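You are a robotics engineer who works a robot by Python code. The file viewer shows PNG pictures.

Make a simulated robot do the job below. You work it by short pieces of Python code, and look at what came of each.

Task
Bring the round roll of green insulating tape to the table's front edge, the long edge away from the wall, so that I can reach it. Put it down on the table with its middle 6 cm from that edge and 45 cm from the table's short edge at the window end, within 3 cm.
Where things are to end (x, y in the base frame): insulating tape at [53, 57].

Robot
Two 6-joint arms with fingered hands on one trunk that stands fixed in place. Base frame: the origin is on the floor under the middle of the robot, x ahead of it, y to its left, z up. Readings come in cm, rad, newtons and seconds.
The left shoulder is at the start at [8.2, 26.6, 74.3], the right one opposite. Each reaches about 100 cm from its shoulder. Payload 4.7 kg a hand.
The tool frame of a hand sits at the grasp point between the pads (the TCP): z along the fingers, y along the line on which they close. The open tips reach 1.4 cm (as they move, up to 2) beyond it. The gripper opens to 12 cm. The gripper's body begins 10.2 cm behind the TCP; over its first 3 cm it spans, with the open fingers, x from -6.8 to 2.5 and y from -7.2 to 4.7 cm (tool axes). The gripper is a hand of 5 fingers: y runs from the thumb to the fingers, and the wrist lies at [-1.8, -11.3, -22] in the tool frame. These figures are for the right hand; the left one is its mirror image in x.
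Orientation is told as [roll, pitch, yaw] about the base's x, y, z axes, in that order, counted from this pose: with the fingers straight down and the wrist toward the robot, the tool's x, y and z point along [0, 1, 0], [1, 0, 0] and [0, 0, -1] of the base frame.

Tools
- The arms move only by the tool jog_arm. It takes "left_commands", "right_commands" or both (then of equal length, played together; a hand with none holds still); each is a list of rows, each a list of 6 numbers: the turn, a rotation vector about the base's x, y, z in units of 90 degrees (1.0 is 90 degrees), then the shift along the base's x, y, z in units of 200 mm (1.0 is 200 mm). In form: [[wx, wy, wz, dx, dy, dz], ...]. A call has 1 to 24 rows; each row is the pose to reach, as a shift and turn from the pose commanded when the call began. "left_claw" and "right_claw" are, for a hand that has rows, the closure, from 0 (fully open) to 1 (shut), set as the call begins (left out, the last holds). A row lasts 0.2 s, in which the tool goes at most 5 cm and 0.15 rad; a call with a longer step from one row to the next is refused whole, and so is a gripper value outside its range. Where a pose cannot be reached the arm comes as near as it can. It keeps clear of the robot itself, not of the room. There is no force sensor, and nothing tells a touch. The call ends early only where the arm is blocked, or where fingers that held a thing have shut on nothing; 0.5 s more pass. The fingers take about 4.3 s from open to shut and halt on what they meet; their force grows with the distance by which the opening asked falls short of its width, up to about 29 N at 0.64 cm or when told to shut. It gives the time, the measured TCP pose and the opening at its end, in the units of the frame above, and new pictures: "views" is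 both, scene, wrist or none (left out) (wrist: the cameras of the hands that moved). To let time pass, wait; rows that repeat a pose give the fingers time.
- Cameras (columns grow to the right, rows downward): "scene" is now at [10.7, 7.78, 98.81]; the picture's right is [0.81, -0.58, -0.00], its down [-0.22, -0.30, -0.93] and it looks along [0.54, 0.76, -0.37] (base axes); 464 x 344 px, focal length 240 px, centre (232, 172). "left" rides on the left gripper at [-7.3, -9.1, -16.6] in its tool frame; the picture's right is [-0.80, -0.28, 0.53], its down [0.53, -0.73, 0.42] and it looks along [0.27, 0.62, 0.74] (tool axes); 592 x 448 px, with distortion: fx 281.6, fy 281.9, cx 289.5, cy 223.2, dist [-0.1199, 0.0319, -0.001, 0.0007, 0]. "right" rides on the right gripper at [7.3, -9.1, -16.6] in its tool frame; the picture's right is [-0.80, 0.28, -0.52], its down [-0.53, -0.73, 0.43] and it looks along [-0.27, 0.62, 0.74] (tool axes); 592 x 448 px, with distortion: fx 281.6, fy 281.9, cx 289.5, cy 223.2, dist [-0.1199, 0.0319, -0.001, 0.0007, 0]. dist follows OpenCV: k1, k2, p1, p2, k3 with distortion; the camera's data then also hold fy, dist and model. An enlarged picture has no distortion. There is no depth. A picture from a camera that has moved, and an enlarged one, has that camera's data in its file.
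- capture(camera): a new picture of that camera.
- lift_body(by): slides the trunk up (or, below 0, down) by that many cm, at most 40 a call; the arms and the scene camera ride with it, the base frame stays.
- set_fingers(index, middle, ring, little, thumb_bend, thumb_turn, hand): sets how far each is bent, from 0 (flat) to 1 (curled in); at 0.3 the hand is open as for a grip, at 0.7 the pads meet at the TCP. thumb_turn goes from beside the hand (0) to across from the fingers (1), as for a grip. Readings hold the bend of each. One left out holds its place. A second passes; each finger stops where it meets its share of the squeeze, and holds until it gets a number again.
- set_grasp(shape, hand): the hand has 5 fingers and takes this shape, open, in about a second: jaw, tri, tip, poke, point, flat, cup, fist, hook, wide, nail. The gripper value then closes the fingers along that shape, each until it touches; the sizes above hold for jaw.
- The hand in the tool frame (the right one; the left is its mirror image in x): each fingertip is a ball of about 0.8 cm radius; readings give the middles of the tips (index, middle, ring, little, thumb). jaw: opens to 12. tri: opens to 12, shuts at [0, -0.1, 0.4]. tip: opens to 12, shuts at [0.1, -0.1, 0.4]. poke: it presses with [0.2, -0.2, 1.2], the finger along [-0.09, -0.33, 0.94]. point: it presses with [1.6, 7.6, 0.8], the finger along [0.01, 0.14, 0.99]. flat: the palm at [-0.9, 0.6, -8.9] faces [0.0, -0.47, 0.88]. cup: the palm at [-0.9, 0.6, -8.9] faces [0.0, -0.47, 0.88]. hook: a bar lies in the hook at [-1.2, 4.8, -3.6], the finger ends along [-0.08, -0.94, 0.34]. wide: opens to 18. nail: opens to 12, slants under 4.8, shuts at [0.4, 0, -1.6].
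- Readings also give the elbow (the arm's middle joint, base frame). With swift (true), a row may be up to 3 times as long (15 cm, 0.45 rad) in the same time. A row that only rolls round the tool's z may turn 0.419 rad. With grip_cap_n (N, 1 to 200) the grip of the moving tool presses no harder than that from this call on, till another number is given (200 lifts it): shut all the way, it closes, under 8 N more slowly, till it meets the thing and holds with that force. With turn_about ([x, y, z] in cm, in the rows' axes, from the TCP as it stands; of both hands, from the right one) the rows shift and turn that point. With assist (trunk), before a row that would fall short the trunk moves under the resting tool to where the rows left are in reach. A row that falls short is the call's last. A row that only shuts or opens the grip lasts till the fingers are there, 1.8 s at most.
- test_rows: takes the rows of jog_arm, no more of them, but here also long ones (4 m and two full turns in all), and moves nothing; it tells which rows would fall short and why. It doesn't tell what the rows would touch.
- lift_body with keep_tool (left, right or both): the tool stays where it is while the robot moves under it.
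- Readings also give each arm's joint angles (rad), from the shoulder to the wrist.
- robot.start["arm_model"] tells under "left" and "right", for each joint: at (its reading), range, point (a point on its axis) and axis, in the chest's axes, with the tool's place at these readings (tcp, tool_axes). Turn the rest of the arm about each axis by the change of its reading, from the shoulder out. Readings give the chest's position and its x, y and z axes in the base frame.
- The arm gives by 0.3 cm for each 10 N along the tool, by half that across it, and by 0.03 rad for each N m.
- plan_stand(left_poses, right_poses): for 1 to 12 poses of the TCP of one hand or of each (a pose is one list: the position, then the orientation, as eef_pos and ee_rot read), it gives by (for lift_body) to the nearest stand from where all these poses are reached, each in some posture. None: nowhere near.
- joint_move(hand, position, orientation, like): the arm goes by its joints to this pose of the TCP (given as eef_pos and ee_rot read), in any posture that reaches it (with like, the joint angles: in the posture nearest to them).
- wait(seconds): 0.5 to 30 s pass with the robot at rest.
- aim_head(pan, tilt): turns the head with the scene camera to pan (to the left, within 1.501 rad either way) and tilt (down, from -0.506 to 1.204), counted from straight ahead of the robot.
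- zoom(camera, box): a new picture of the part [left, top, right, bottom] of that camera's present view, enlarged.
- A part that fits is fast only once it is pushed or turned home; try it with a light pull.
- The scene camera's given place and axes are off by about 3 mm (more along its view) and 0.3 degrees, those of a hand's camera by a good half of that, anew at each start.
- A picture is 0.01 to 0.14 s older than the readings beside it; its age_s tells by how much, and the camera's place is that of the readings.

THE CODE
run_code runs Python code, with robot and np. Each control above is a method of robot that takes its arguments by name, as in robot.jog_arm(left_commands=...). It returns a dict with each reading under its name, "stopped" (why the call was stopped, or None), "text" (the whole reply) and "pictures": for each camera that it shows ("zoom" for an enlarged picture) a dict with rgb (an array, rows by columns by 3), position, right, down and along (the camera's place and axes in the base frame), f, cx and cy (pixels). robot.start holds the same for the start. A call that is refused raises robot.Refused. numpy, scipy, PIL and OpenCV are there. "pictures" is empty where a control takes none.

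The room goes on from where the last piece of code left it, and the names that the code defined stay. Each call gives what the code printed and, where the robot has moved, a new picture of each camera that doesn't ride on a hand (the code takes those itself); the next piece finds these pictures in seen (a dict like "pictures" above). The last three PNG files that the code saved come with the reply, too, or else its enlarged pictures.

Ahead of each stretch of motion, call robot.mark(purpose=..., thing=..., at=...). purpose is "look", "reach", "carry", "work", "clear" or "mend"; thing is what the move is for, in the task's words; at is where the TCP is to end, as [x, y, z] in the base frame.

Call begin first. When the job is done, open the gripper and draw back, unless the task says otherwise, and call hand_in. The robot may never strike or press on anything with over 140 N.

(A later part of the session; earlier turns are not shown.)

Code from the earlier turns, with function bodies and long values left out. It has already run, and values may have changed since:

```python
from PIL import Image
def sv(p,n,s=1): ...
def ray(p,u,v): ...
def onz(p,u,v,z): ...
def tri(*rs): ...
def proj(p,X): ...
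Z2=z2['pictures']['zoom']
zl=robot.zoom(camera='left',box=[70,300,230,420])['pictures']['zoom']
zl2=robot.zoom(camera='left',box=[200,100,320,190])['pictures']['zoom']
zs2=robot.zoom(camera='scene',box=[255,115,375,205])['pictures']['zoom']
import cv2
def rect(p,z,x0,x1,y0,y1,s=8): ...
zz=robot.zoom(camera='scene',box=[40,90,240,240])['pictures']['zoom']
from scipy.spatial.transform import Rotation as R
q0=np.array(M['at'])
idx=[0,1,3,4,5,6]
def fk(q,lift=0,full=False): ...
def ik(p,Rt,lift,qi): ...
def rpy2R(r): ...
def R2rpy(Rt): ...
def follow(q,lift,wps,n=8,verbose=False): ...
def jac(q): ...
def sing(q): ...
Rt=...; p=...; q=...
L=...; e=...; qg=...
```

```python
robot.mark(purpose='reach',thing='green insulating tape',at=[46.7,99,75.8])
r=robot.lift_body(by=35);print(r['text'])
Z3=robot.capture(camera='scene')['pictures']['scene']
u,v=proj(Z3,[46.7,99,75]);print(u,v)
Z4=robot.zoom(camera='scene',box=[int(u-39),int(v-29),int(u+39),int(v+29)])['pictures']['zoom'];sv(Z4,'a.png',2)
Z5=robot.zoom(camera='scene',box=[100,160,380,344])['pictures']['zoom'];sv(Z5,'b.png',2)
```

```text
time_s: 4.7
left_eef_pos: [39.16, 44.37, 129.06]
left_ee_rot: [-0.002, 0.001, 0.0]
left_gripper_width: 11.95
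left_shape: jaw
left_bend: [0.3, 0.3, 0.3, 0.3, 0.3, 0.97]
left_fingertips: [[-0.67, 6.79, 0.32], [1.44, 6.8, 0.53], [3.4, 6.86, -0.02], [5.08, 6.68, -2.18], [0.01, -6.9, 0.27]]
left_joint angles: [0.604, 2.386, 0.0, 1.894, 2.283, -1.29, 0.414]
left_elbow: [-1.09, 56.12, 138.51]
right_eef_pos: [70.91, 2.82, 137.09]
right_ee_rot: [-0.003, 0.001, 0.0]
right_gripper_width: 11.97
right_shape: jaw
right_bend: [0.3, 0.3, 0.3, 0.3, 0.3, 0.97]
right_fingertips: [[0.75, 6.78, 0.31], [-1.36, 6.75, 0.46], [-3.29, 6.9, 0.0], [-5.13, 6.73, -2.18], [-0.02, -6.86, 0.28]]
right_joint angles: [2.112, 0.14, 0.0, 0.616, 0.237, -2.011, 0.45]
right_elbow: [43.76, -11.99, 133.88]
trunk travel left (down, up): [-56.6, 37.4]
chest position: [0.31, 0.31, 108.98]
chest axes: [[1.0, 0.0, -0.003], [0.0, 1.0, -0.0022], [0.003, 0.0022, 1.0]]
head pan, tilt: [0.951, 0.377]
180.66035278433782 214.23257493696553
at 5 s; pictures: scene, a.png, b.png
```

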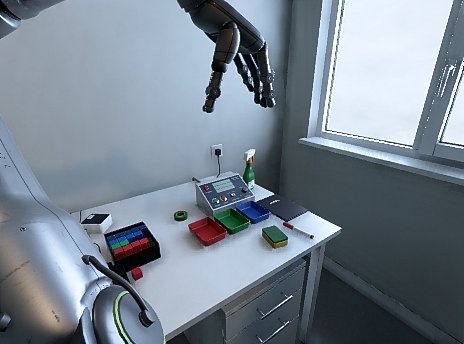

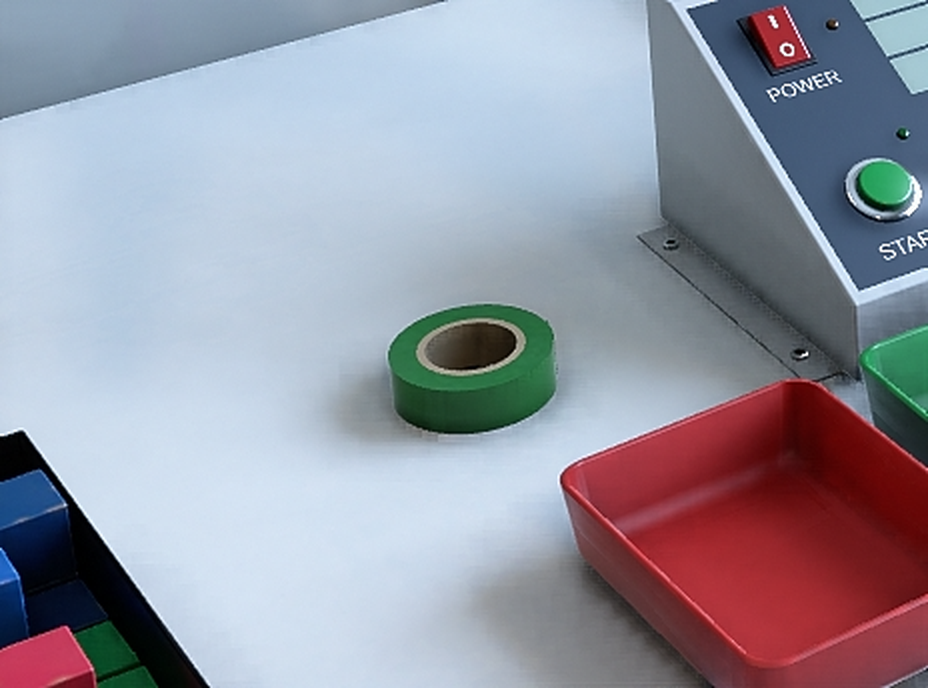

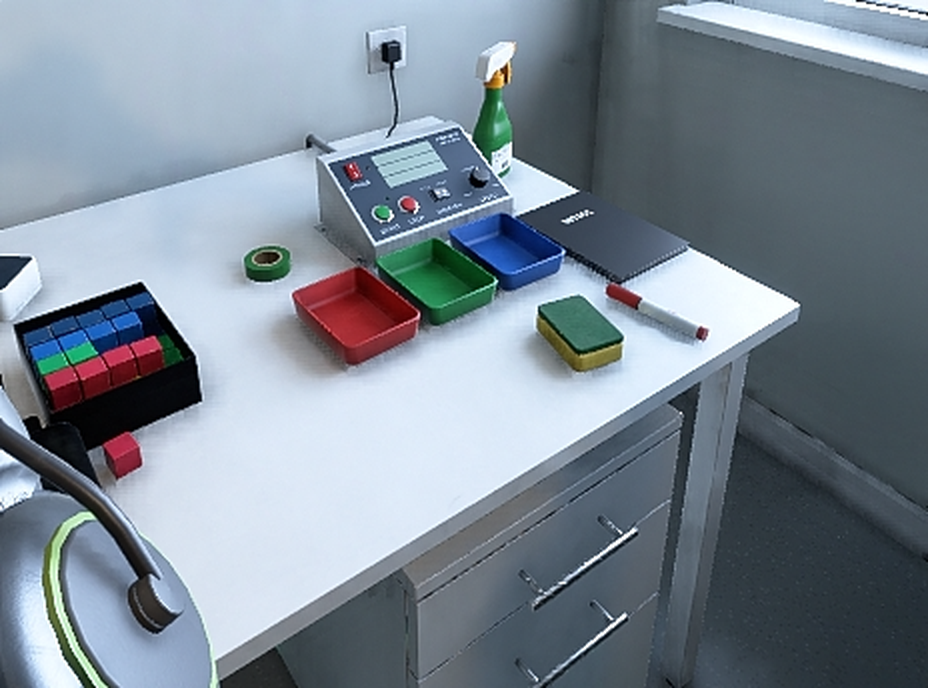

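```python
print('tape top',tri(ray(Z2,444.5/2,321/2),ray(Z4,471/2,346.5/2)))
print('tape top',tri(ray(Z2,444.5/2,321/2),ray(zl,350/2,701/2),ray(Z4,471/2,346.5/2)))
print('flange',tri(ray(Z2,635/2,294/2),ray(Z4,638/2,236/2)))
print('corner',tri(ray(zs2,783/2,249/2),ray(zl2,486/2,222/2),ray(Z5,800/2,304/2)))
print('box',tri(ray(Z2,153/2,623/2),ray(Z5,201/2,401/2)))
def overlay(p,c,r,zs,n,s=2):
    im=np.array(Image.fromarray(np.asarray(p['rgb']).astype('uint8')).resize((p['rgb'].shape[1]*s,p['rgb'].shape[0]*s),Image.LANCZOS))
    for z in zs:
        for a in np.linspace(0,2*np.pi,48,endpoint=False):
            u,v=proj(p,[c[0]+r*np.cos(a),c[1]+r*np.sin(a),z])*s
            cv2.circle(im,(int(round(u)),int(round(v))),1,(255,0,255),-1)
    Image.fromarray(im).save(n)
c=tri(ray(Z2,444.5/2,321/2),ray(Z4,471/2,346.5/2))[0]
overlay(Z4,c,3.15,[c[2],c[2]-1.9],'a.png');overlay(Z2,c,3.15,[c[2],c[2]-1.9],'b.png')
qg,e=ik(np.array([46.5,98.6,84]),rpy2R([0,0,1.15]),35,np.array([ 0.25,1.45,0,0.89,1.01,-1.12,0.55]));print(e,qg)
a=fk(q0,35)[0];b=fk(qg,35)[0]
for s in np.linspace(0,1,11):
    p=fk(q0+(qg-q0)*s,35)[0];print(p.round(1),np.linalg.norm(np.cross(p-a,b-a))/np.linalg.norm(b-a))
```

```text
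tape top (array([46.08813327, 97.70102085, 75.8730035 ]), [np.float64(0.06420882339705203), np.float64(0.06420882339704347)])
tape top (array([46.49200397, 98.39637884, 75.62317222]), [np.float64(0.19516036052461933), np.float64(0.2803276137297876), np.float64(0.20346698046765552)])
flange (array([ 56.53728194, 104.43305376,  74.10658436]), [np.float64(0.05196308924245135), np.float64(0.05196308924245365)])
corner (array([97.83636385, 50.71594832, 74.18382351]), [np.float64(0.10358513631445677), np.float64(0.03205941238797388), np.float64(0.12058052700690737)])
box (array([29.48210831, 77.88382136, 74.09862561]), [np.float64(0.00655811419709426), np.float64(0.006558114197084448)])
1.6354361472949701e-12 [ 0.22304851  1.42678803  0.          0.92445251  0.96280077 -1.12341041
  0.64406736]
[ 38.7  44.2 129.3] 0.0
[ 43.   49.3 129.6] 5.217890461315551
[ 47.   54.9 129. ] 9.812712672415069
[ 50.3  60.9 127.3] 13.551542641633976
[ 53.   67.3 124.4] 16.196334437822642
[ 54.8  73.8 120.2] 17.52300449070125
[ 55.6  80.1 114.8] 17.342369139942832
[ 55.2  86.  108.2] 15.520287889500455
[ 53.6  91.2 100.7] 11.994398391401285
[50.7 95.4 92.6] 6.785211851320801
[46.5 98.6 84. ] 0.0
at 5 s; pictures: a.png, b.png
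```

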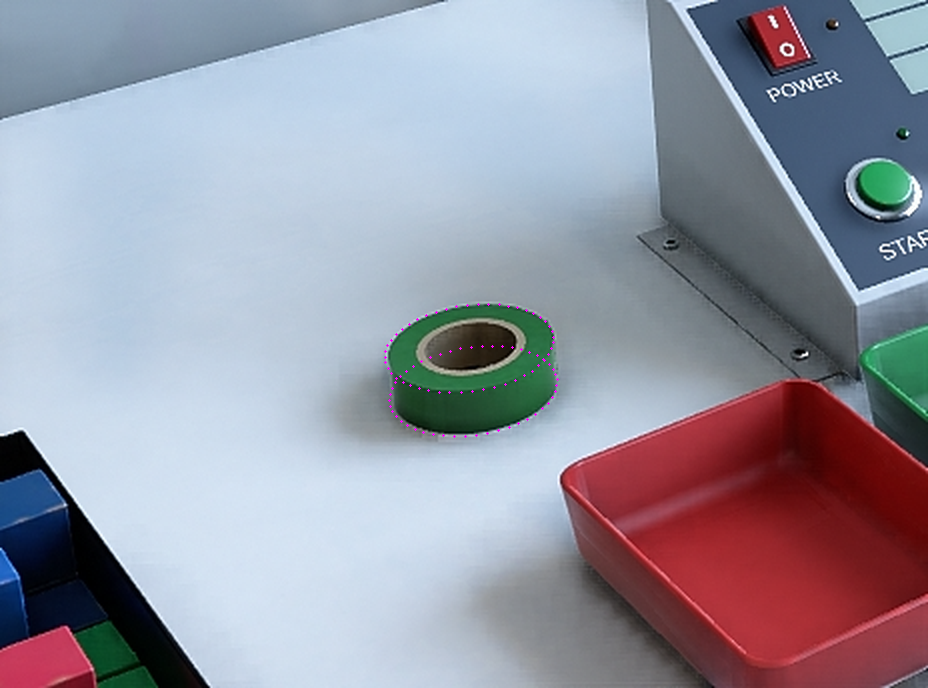

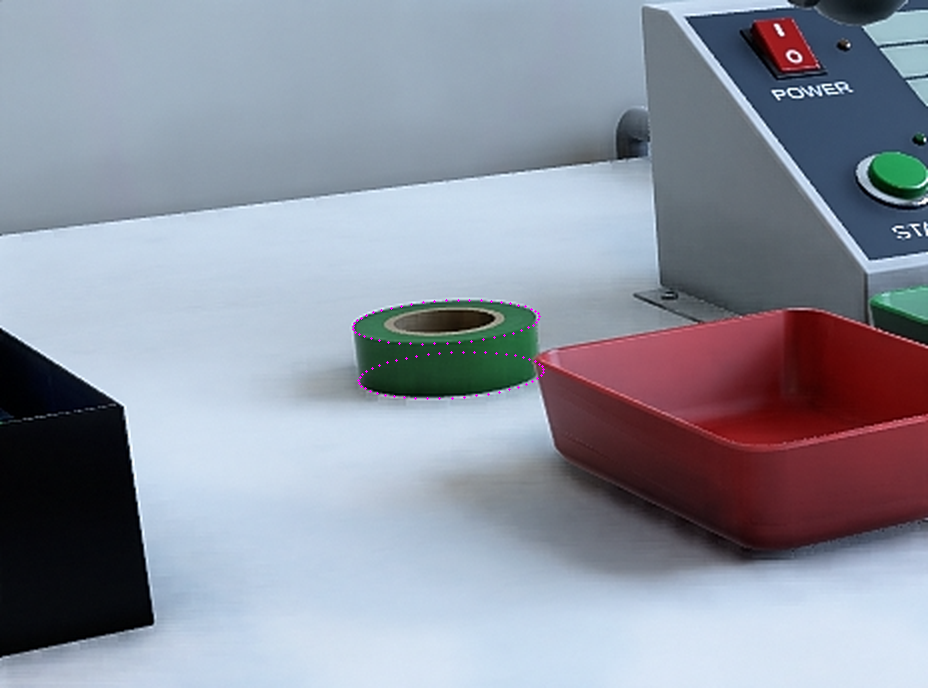

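```python
robot.mark(purpose='reach',thing='green insulating tape',at=[46.3,98,76.1])
r=robot.set_grasp(shape='tri',hand='left')
r=robot.joint_move(hand='left',position=[46.2,97.8,84.5],orientation=[0,0,1.15],like=[float(x) for x in qg]);print(r['text'])
L1=robot.capture(camera='left')['pictures']['left'];sv(L1,'a.png',2)
Z6=robot.zoom(camera='scene',box=[120,150,250,246])['pictures']['zoom'];sv(Z6,'b.png',2)
print(proj(L1,[46.2,98,75.9]))
```

```text
time_s: 10.4
left_eef_pos: [46.24, 97.79, 84.5]
left_ee_rot: [0.0, 0.001, 1.15]
left_gripper_width: 11.9
left_shape: tri
left_bend: [0.31, 0.3, 0.95, 0.96, 0.31, 0.97]
left_fingertips: [[-1.08, 6.62, 0.45], [0.96, 6.79, 0.47], [2.83, -0.85, -6.51], [4.34, -0.97, -7.3], [-0.03, -6.86, 0.17]]
left_joint angles: [0.136, 1.477, 0.0, 1.016, 1.012, -1.119, 0.723]
left_elbow: [12.99, 68.83, 105.68]
right_eef_pos: [70.87, 2.94, 137.19]
right_ee_rot: [-0.003, 0.001, 0.0]
right_gripper_width: 11.97
right_shape: jaw
right_bend: [0.3, 0.3, 0.3, 0.3, 0.3, 0.97]
right_fingertips: [[0.75, 6.78, 0.31], [-1.36, 6.75, 0.46], [-3.29, 6.9, 0.0], [-5.13, 6.73, -2.18], [-0.02, -6.86, 0.28]]
right_joint angles: [2.112, 0.143, 0.0, 0.621, 0.241, -2.018, 0.449]
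right_elbow: [43.59, -12.24, 133.35]
trunk travel left (down, up): [-56.6, 37.4]
chest position: [0.39, 0.43, 109.1]
chest axes: [[1.0, 0.0, -0.0036], [0.0, 1.0, -0.0035], [0.0036, 0.0035, 1.0]]
head pan, tilt: [0.951, 0.377]
[340.05955684 307.46698119]
at 10 s; pictures: scene, a.png, b.png
```

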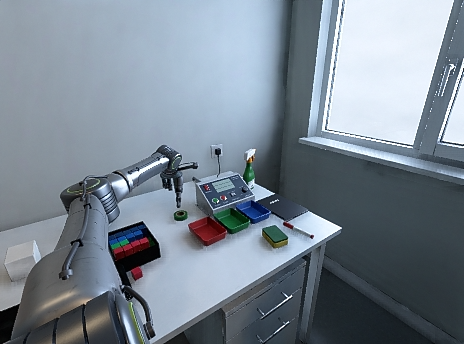

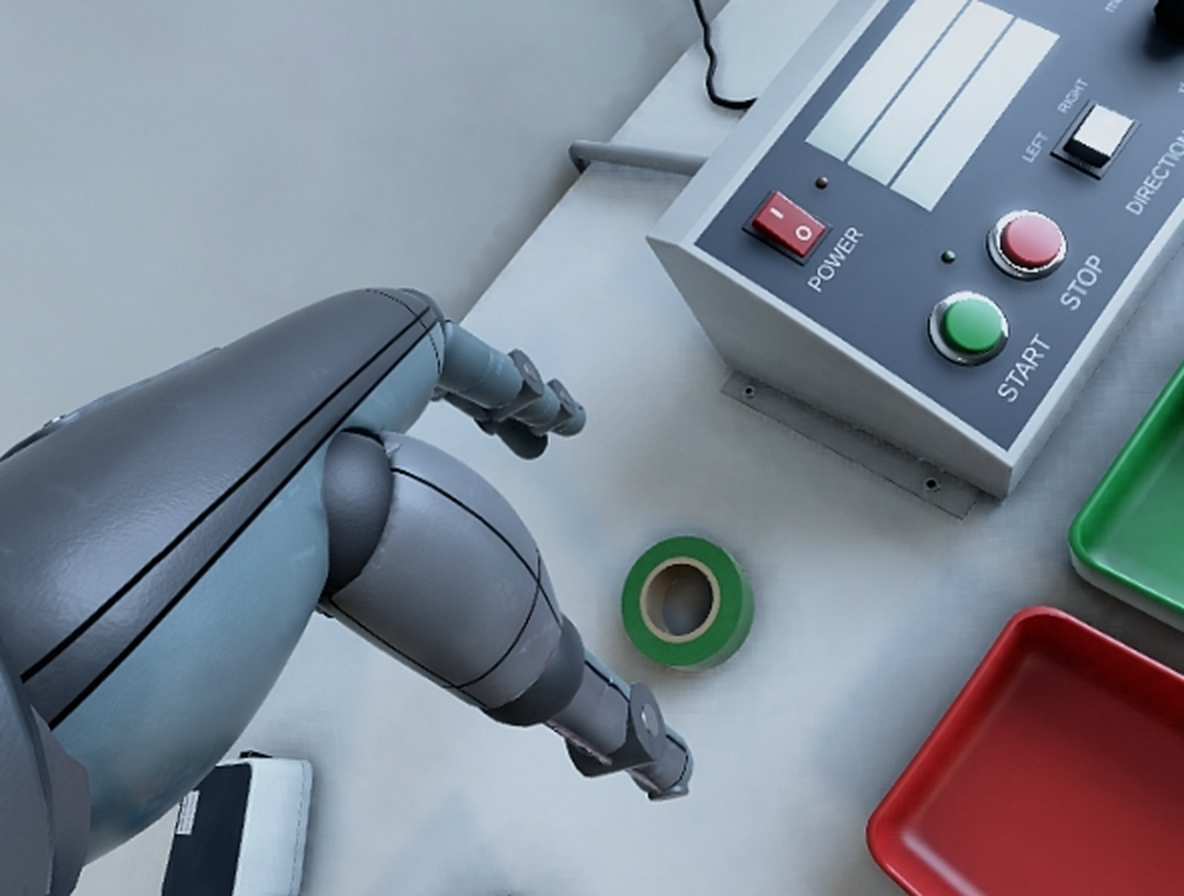

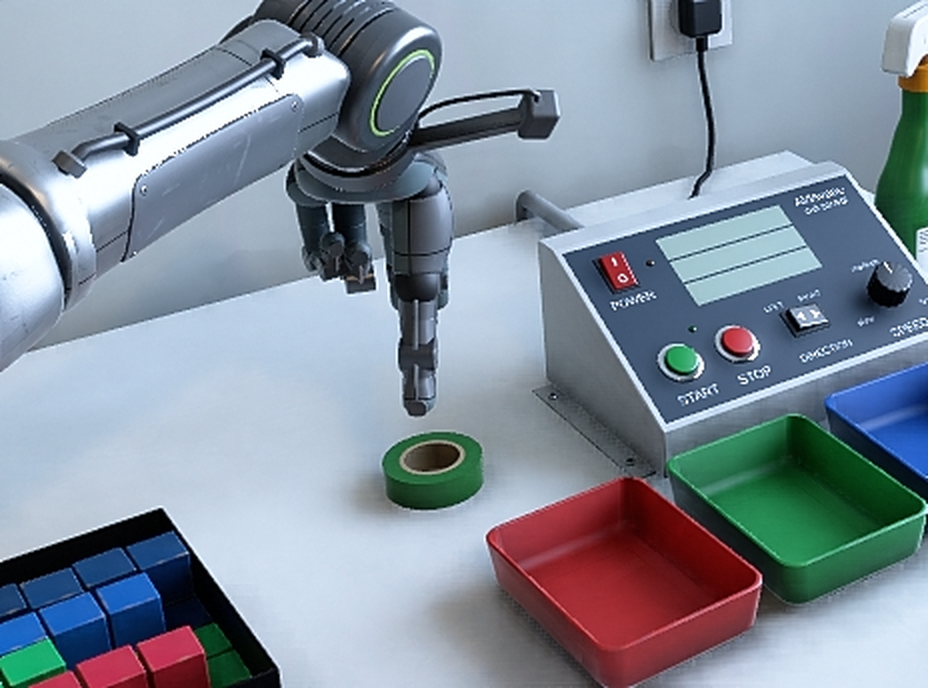

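```python
L2=robot.zoom(camera='left',box=[283,255,403,345])['pictures']['zoom']
def core(p):
    a=np.asarray(p['rgb']).astype(int)
    g=((a[...,1]>a[...,0]+25)&(a[...,1]>a[...,2]+10)).astype('uint8')
    cs,h=cv2.findContours(g,cv2.RETR_CCOMP,cv2.CHAIN_APPROX_NONE)
    holes=[c for c,hh in zip(cs,h[0]) if hh[3]>=0]
    e=cv2.fitEllipse(max(holes,key=cv2.contourArea));return e[0][0]+.5,e[0][1]+.5
rs={n:ray(p,*core(p)) for n,p in dict(L2=L2,zl=zl,Z4=Z4,Z6=Z6).items()};rs['Z2']=ray(Z2,444.5/2,321/2)
print({n:core(p) for n,p in dict(L2=L2,zl=zl,Z4=Z4,Z6=Z6).items()})
for k in ('zl','Z4','Z6','Z2'): print(k,tri(rs['L2'],rs[k]))
c=tri(*rs.values())[0];print(c)
c=onz(L2,*core(L2),75.8);print(c)
overlay(L2,c,3.1,[c[2],c[2]-1.9],'a.png')
```

```text
{'L2': (273.8322448730469, 217.1114959716797), 'zl': (175.02162170410156, 350.71142578125), 'Z4': (235.4600067138672, 173.3836669921875), 'Z6': (216.0769805908203, 228.63247680664062)}
zl (array([46.70446886, 98.39414061, 75.74488305]), [np.float64(0.03647757556603023), np.float64(0.036477575566024045)])
Z4 (array([46.58479802, 98.70466711, 75.17484169]), [np.float64(0.03702844266830738), np.float64(0.03702844266832696)])
Z6 (array([46.58078348, 98.70117685, 75.19222307]), [np.float64(0.04397520551976773), np.float64(0.043975205519802225)])
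Z2 (array([46.51830347, 98.56545072, 75.59901076]), [np.float64(0.155046092230355), np.float64(0.15504609223036517)])
[46.54743321 98.54436815 75.48861127]
[46.67690571 98.38738567 75.8       ]
at 10 s; pictures: a.png
```

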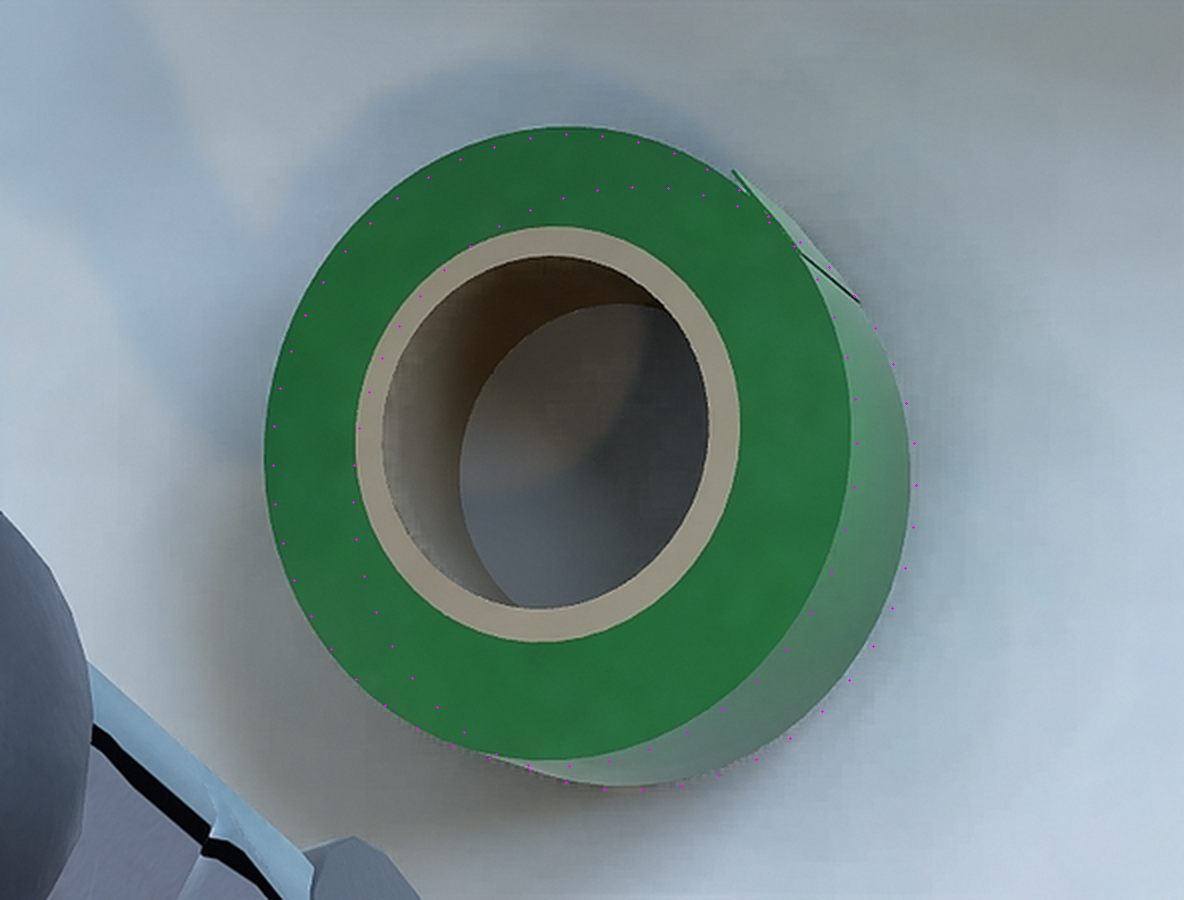

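```python
cmd_p=np.array([46.2,97.8,84.5]);cmd_R=rpy2R([0,0,1.15])
def mkrows(poses):
    return [[float(x) for x in np.r_[R.from_matrix(Rt@cmd_R.T).as_rotvec()/(np.pi/2),(np.array(p)-cmd_p)/20]] for p,Rt in poses]
def play(poses,**kw):
    global cmd_p,cmd_R
    r=robot.jog_arm(left_commands=mkrows(poses),**kw)
    cmd_p,cmd_R=np.array(poses[-1][0],float),poses[-1][1]
    print('stopped',r['stopped'],{k:v for k,v in r.items() if k.startswith('left') or k=='time_s'})
    return r
def line(p2,R2,n):
    rv=R.from_matrix(R2@cmd_R.T).as_rotvec()
    return [(cmd_p+(np.array(p2)-cmd_p)*s,R.from_rotvec(rv*s).as_matrix()@cmd_R) for s in (1-np.cos(np.linspace(0,np.pi,n+1)[1:]))/2]
r=play(line([46.62,98.45,76.0],cmd_R,7),left_claw=0.25,views='wrist')
sv(r['pictures']['left'],'a.png',2)
Z7=robot.zoom(camera='scene',box=[141,180,219,238])['pictures']['zoom'];sv(Z7,'b.png',2)
```

```text
stopped None {'time_s': 12.1, 'left_eef_pos': [46.68, 98.41, 75.89], 'left_ee_rot': [0.0, 0.003, 1.15], 'left_gripper_width': 9.1, 'left_shape': 'tri', 'left_bend': [0.4, 0.4, 0.95, 0.96, 0.39, 0.99], 'left_fingertips': [[-1.03, 5.29, 0.52], [0.98, 5.33, 0.52], [2.88, -0.86, -6.58], [4.34, -0.97, -7.3], [-0.05, -5.48, 0.44]], 'left_joint angles': [0.18, 1.33, 0.0, 0.909, 0.894, -1.028, 0.674], 'left_elbow': [14.59, 67.7, 99.67], "left joints allow a turn about the tool's z of": [0.698, -0.873]}
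at 12 s; pictures: scene, a.png, b.png
```

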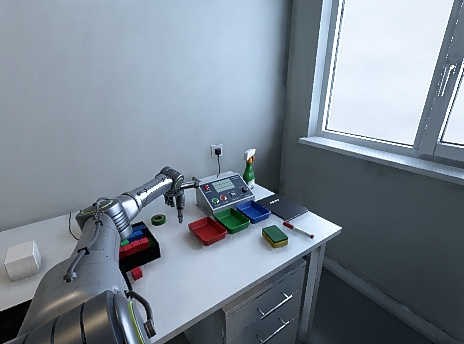

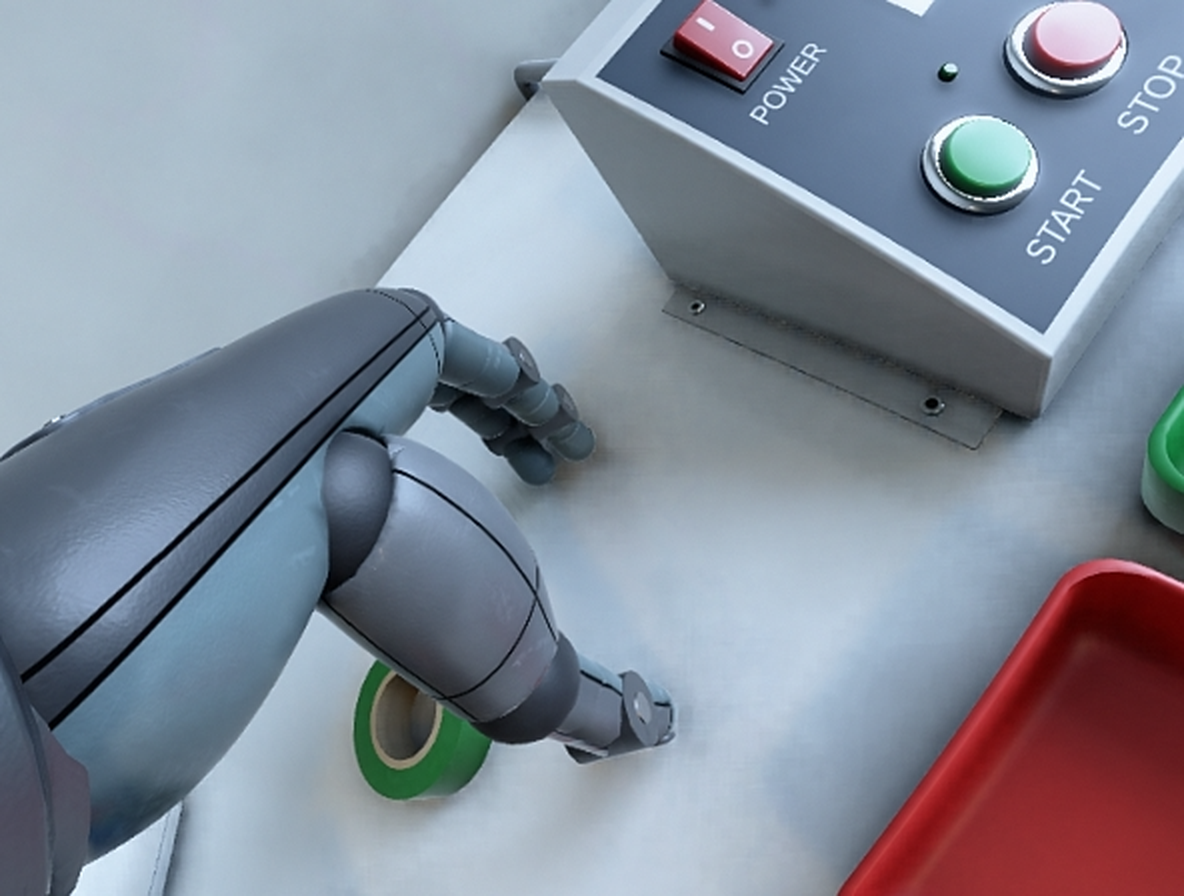

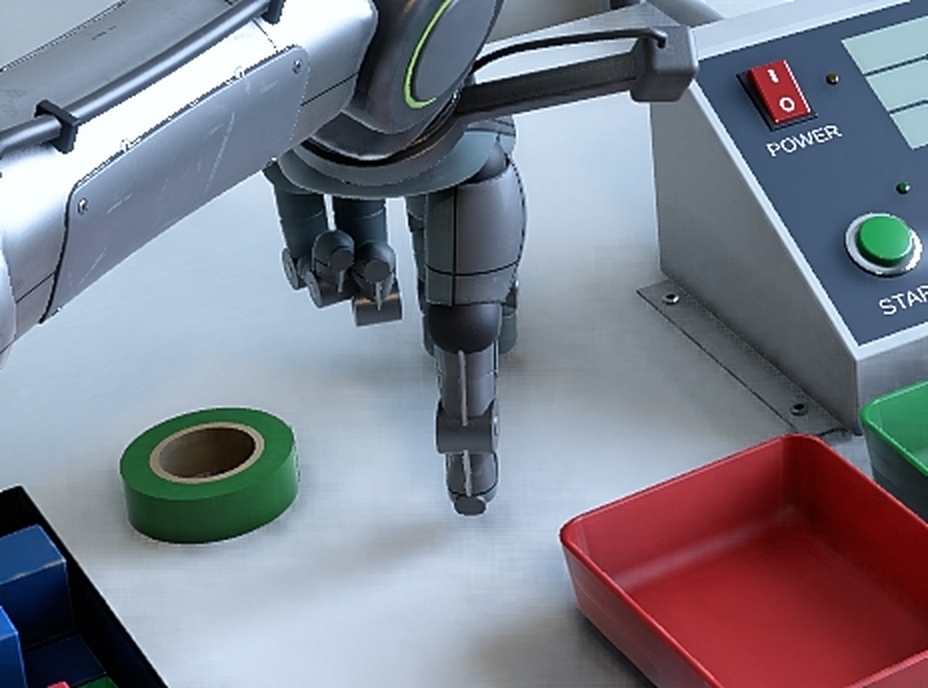

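```python
Z8=robot.zoom(camera='scene',box=[110,185,210,259])['pictures']['zoom'];sv(Z8,'b.png',2)
L3=robot.zoom(camera='left',box=[150,315,270,405])['pictures']['zoom']
old=np.array([46.65,98.45,75.7])
bias=old-onz(Z6,*core(Z6),75.7);print(bias)
c7=onz(Z7,*core(Z7),75.7)+bias;c8=onz(Z8,*core(Z8),75.7)+bias;print(c7,c8)
overlay(L3,c8,3.15,[75.7,73.8],'a.png')
# box of cubes
b0=tri(ray(Z2,123/2,406/2),ray(Z5,197/2,361/2));print('box top front right',b0)
print('box top back right',onz(Z6,163/2,509/2,b0[0][2]),onz(Z6,278/2,672/2,b0[0][2]),onz(Z7,21/2,487/2,b0[0][2]))
print('box left',onz(Z5,13/2,325/2,b0[0][2]),onz(Z5,50/2,415/2,b0[0][2]))
```

```text
[0.4046356  0.49012043 0.        ]
[ 37.24081207 100.81859605  75.7       ] [ 37.234488   100.82737993  75.7       ]
box top front right (array([29.21262685, 76.56028444, 80.32788591]), [np.float64(0.08029648614989052), np.float64(0.08029648614989014)])
box top back right [29.02960904 94.48677102 80.32788591] [29.36106311 77.18671787 80.32788591] [29.00011381 94.55716657 80.32788591]
box left [14.95063222 94.20543499 80.32788591] [15.34257638 77.00095588 80.32788591]
at 12 s; pictures: b.png, a.png
```

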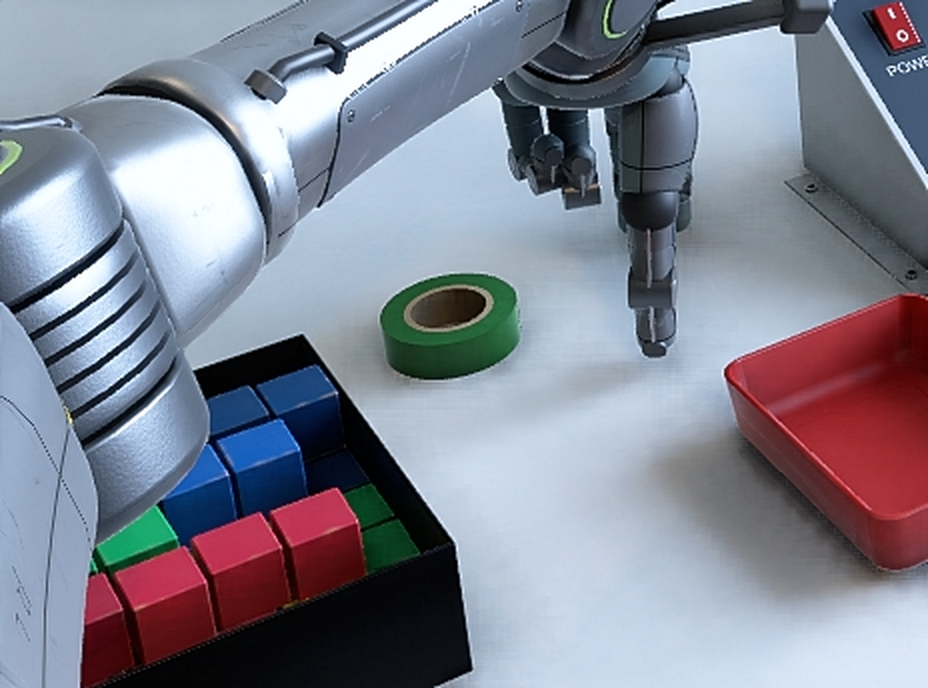

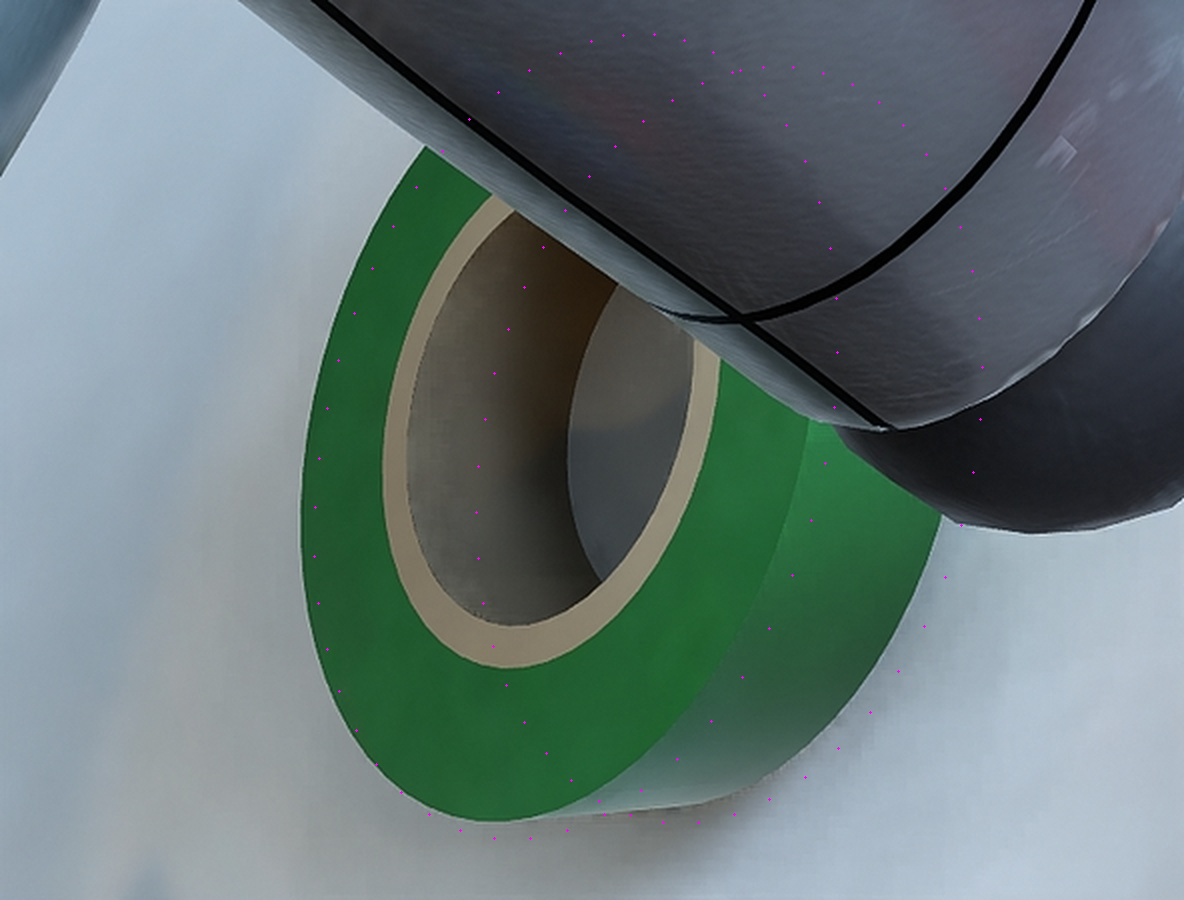

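```python
tgt=np.array([37.15,100.95,75.65])
ps=line(tgt,rpy2R([0,0,1.25]),8)
ps=[(p+[0,0,h],Rt) for (p,Rt),h in zip(ps,[0.7,1.7,2.5,2.9,2.9,2.3,1.0,0])]
t=robot.test_rows(left_commands=mkrows(ps));print(t['text'])
q,e=ik(tgt,rpy2R([0,0,1.25]),35,qg);print(e,q,fk(q,35,True)[2][3])
if e<0.01:
    robot.mark(purpose='mend',thing='green insulating tape',at=[float(x) for x in tgt])
    r=play(ps,views='wrist')
    sv(r['pictures']['left'],'a.png',2)
    Z9=robot.zoom(camera='scene',box=[121,185,199,243])['pictures']['zoom'];sv(Z9,'b.png',2)
```

```text
every row is in reach
left fingertips at the last pose, as now bent (base frame): [[39.8, 105.7, 75.1], [37.9, 106.3, 75.1], [34.1, 101.1, 82.2], [32.8, 101.4, 82.9], [35.4, 95.7, 75.2]]
3.343865433596764e-12 [-0.11526892  1.44095336  0.          0.97638052  1.06955721 -0.91029175
  0.80934778] [  7.85221268  69.14349669 103.10003558]
stopped None {'time_s': 14.1, 'left_eef_pos': [37.07, 100.9, 75.6], 'left_ee_rot': [0.001, 0.002, 1.25], 'left_gripper_width': 9.1, 'left_shape': 'tri', 'left_bend': [0.4, 0.4, 0.95, 0.96, 0.39, 0.99], 'left_fingertips': [[-1.03, 5.29, 0.52], [0.98, 5.33, 0.52], [2.88, -0.86, -6.58], [4.34, -0.97, -7.3], [-0.05, -5.48, 0.44]], 'left_joint angles': [-0.152, 1.461, 0.0, 1.005, 1.086, -0.899, 0.838], 'left_elbow': [7.08, 69.07, 103.76], "left joints allow a turn about the tool's z of": [0.873, -1.047]}
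at 14 s; pictures: scene, a.png, b.png
```

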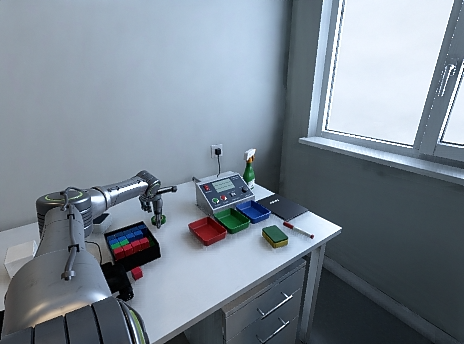

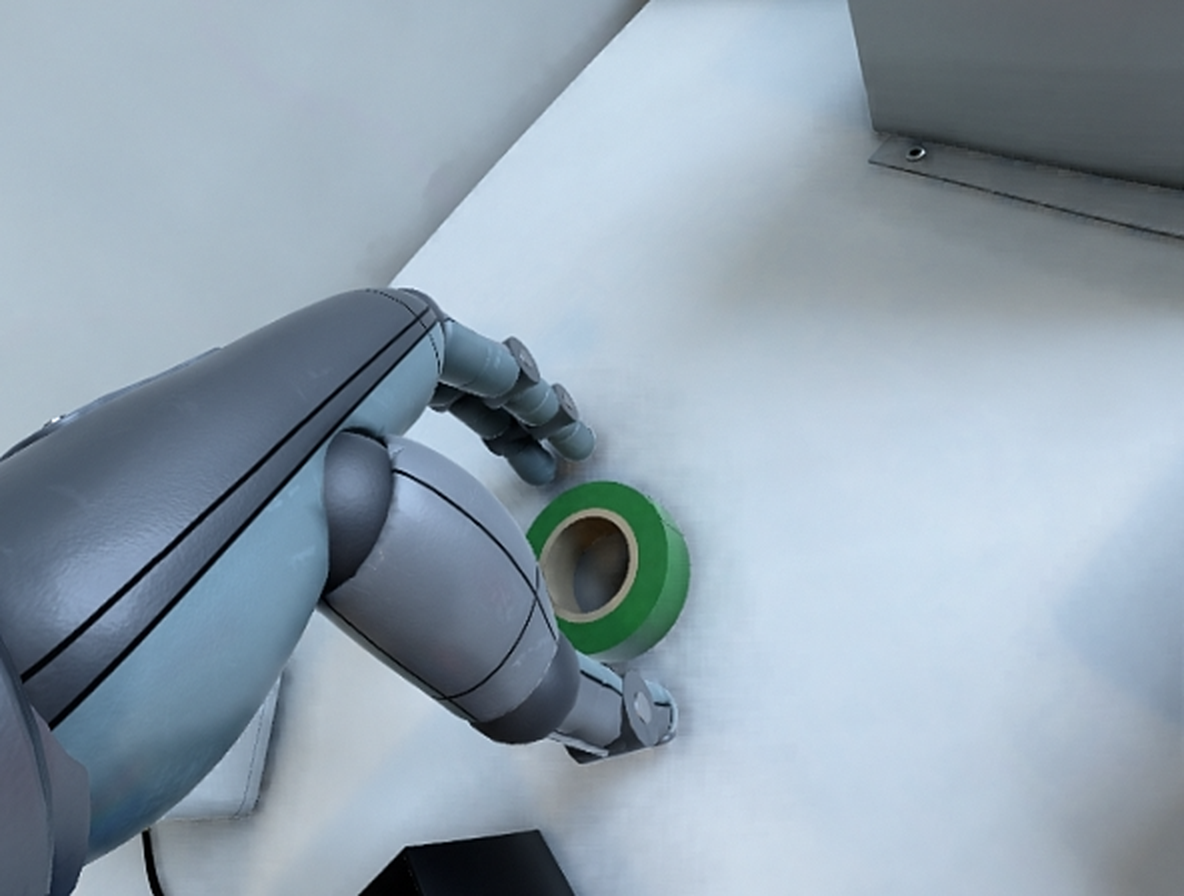

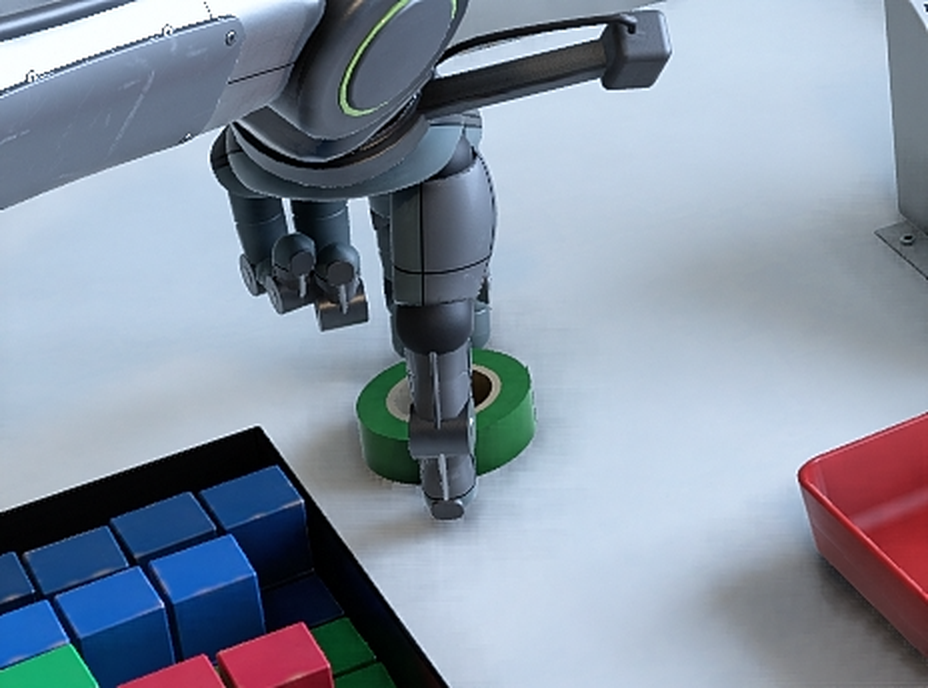

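```python
robot.mark(purpose='reach',thing='green insulating tape',at=[float(x) for x in tgt])
r=play([(cmd_p,cmd_R)],left_claw=1.0,grip_cap_n=12,views='wrist')
sv(r['pictures']['left'],'a.png',2);G0=r['pictures']['left']
Z9=robot.zoom(camera='scene',box=[121,185,199,243])['pictures']['zoom'];sv(Z9,'b.png',2)
# plan the carry (no motion)
from scipy.interpolate import PchipInterpolator
W=np.array([cmd_p,[37.2,100.9,77.5],[38.2,98.5,81.2],[41,90.5,83.2],[46,76.5,83.2],[50.6,63.7,82.0],[52.7,57.8,79.3],[53,57,77.2]])
d=np.r_[0,np.cumsum(np.linalg.norm(np.diff(W,axis=0),axis=1))];sp=PchipInterpolator(d,W)
ss=d[-1]*(1-np.cos(np.linspace(0.15,np.pi-0.15,22)[1:]))/2;ss[-1]=d[-1]
carry=[]
for s in ss:
    p=sp(s);f=np.clip((W[0,1]-p[1])/(W[0,1]-57),0,1);carry.append((p,rpy2R([0,0,1.25+(0.15-1.25)*f])))
print(robot.test_rows(left_commands=mkrows(carry))['text'])
q=np.array(r['left_joint angles'])
for p,Rt in carry:
    q,e=ik(p,Rt,35,q);print(p.round(1),R2rpy(Rt)[2].round(2),round(e,2),q.round(2),sing(q),fk(q,35,True)[2][3].round(0))
```

```text
stopped None {'time_s': 16.6, 'left_eef_pos': [37.06, 100.9, 75.61], 'left_ee_rot': [0.003, 0.0, 1.25], 'left_gripper_width': 5.22, 'left_shape': 'tri', 'left_bend': [0.54, 0.54, 0.99, 1.0, 0.52, 1.0], 'left_fingertips': [[-0.99, 3.21, 0.5], [1.1, 3.18, 0.48], [2.85, -0.92, -7.27], [4.39, -0.93, -7.89], [-0.12, -3.88, 0.34]], 'left_joint angles': [-0.152, 1.461, 0.0, 1.007, 1.084, -0.901, 0.838], 'left_elbow': [7.08, 69.07, 103.76], "left joints allow a turn about the tool's z of": [0.873, -1.047]}
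left hand would fall short: row 7, 8, 9, 10, 11, 12, 13, 14, 15, 16, 17, 18, 19, 20 (row 7: the arm can't take that pose from this posture; short by 1.0 cm and 0.017 rad; another posture of the arm reaches the last pose; with assist the robot looks for a place from which the rows are in reach)
left fingertips at the last pose, as now bent (base frame): [[56.3, 56.5, 76.7], [56.0, 58.6, 76.7], [51.7, 59.7, 84.5], [51.5, 61.1, 85.1], [49.1, 56.3, 76.8]]
[ 37.2 100.9  76.7] 1.25 0.0 [-0.13  1.46  0.    0.99  1.09 -0.92  0.81] 0.222 [  8.  69. 104.]
[ 37.2 100.8  77.9] 1.25 0.0 [-0.14  1.49  0.    1.    1.12 -0.92  0.82] 0.218 [  8.  69. 105.]
[ 37.5 100.1  79.5] 1.23 0.0 [-0.18  1.53  0.    1.05  1.16 -0.91  0.84] 0.211 [  7.  69. 107.]
[38.1 98.7 81.1] 1.19 0.0 [-0.25  1.59  0.    1.11  1.21 -0.89  0.87] 0.196 [  7.  70. 109.]
[38.8 96.9 82. ] 1.15 0.0 [-0.34  1.65  0.    1.19  1.27 -0.84  0.91] 0.174 [  6.  69. 112.]
[39.7 94.3 82.7] 1.08 0.0 [-0.47  1.74  0.    1.29  1.34 -0.74  0.97] 0.125 [  6.  69. 116.]
[40.7 91.2 83.2] 1.01 0.15 [-0.72  1.92  0.    1.37  1.47 -0.52  1.05] -0.0 [  9.  67. 122.]
[41.8 88.1 83.2] 0.93 0.83 [-0.68  1.92  0.    1.44  1.41 -0.53  1.06] -0.0 [  9.  67. 122.]
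[43.  84.9 83.2] 0.85 1.29 [-0.65  1.92  0.    1.51  1.35 -0.54  1.08] -0.0 [ 10.  67. 122.]
[44.2 81.6 83.2] 0.77 1.52 [-0.61  1.92  0.    1.59  1.28 -0.55  1.1 ] -0.0 [ 10.  67. 122.]
[45.4 78.2 83.2] 0.68 1.48 [-0.58  1.92  0.    1.67  1.22 -0.56  1.12] 0.0 [ 10.  67. 122.]
[46.6 74.9 83.2] 0.6 1.18 [-0.55  1.92  0.    1.75  1.16 -0.57  1.14] -0.0 [ 10.  67. 122.]
[47.8 71.6 83. ] 0.52 0.57 [-0.53  1.92  0.    1.82  1.11 -0.57  1.15] -0.0 [ 10.  67. 122.]
[48.9 68.5 82.7] 0.44 0.0 [-0.62  2.04  0.    1.87  1.01 -0.44  1.31] -0.063 [ 12.  66. 125.]
[49.9 65.7 82.3] 0.37 0.0 [-0.74  2.18  0.    1.9   0.78 -0.31  1.61] -0.081 [ 17.  63. 129.]
[50.8 63.2 81.9] 0.3 0.0 [-0.8   2.28  0.    1.92  0.48 -0.26  1.94] -0.078 [ 20.  61. 130.]
[51.6 60.7 81.2] 0.24 0.0 [-0.86  2.37  0.    1.94  0.09 -0.25  2.36] -0.087 [ 23.  59. 131.]
[52.3 58.9 80.2] 0.2 0.0 [-0.92  2.45  0.    1.95 -0.21 -0.27  2.68] -0.11 [ 26.  57. 131.]
[52.7 57.8 79.3] 0.17 0.0 [-0.96  2.5   0.    1.95 -0.38 -0.3   2.87] -0.131 [ 28.  56. 131.]
[52.9 57.3 78.3] 0.16 0.0 [-1.01  2.54  0.    1.94 -0.48 -0.34  2.99] -0.149 [ 29.  55. 131.]
[53.  57.  77.2] 0.15 0.52 [-1.04  2.56  0.    1.95 -0.48 -0.38  3.  ] -0.171 [ 30.  54. 130.]
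at 17 s; pictures: scene, a.png, b.png
```

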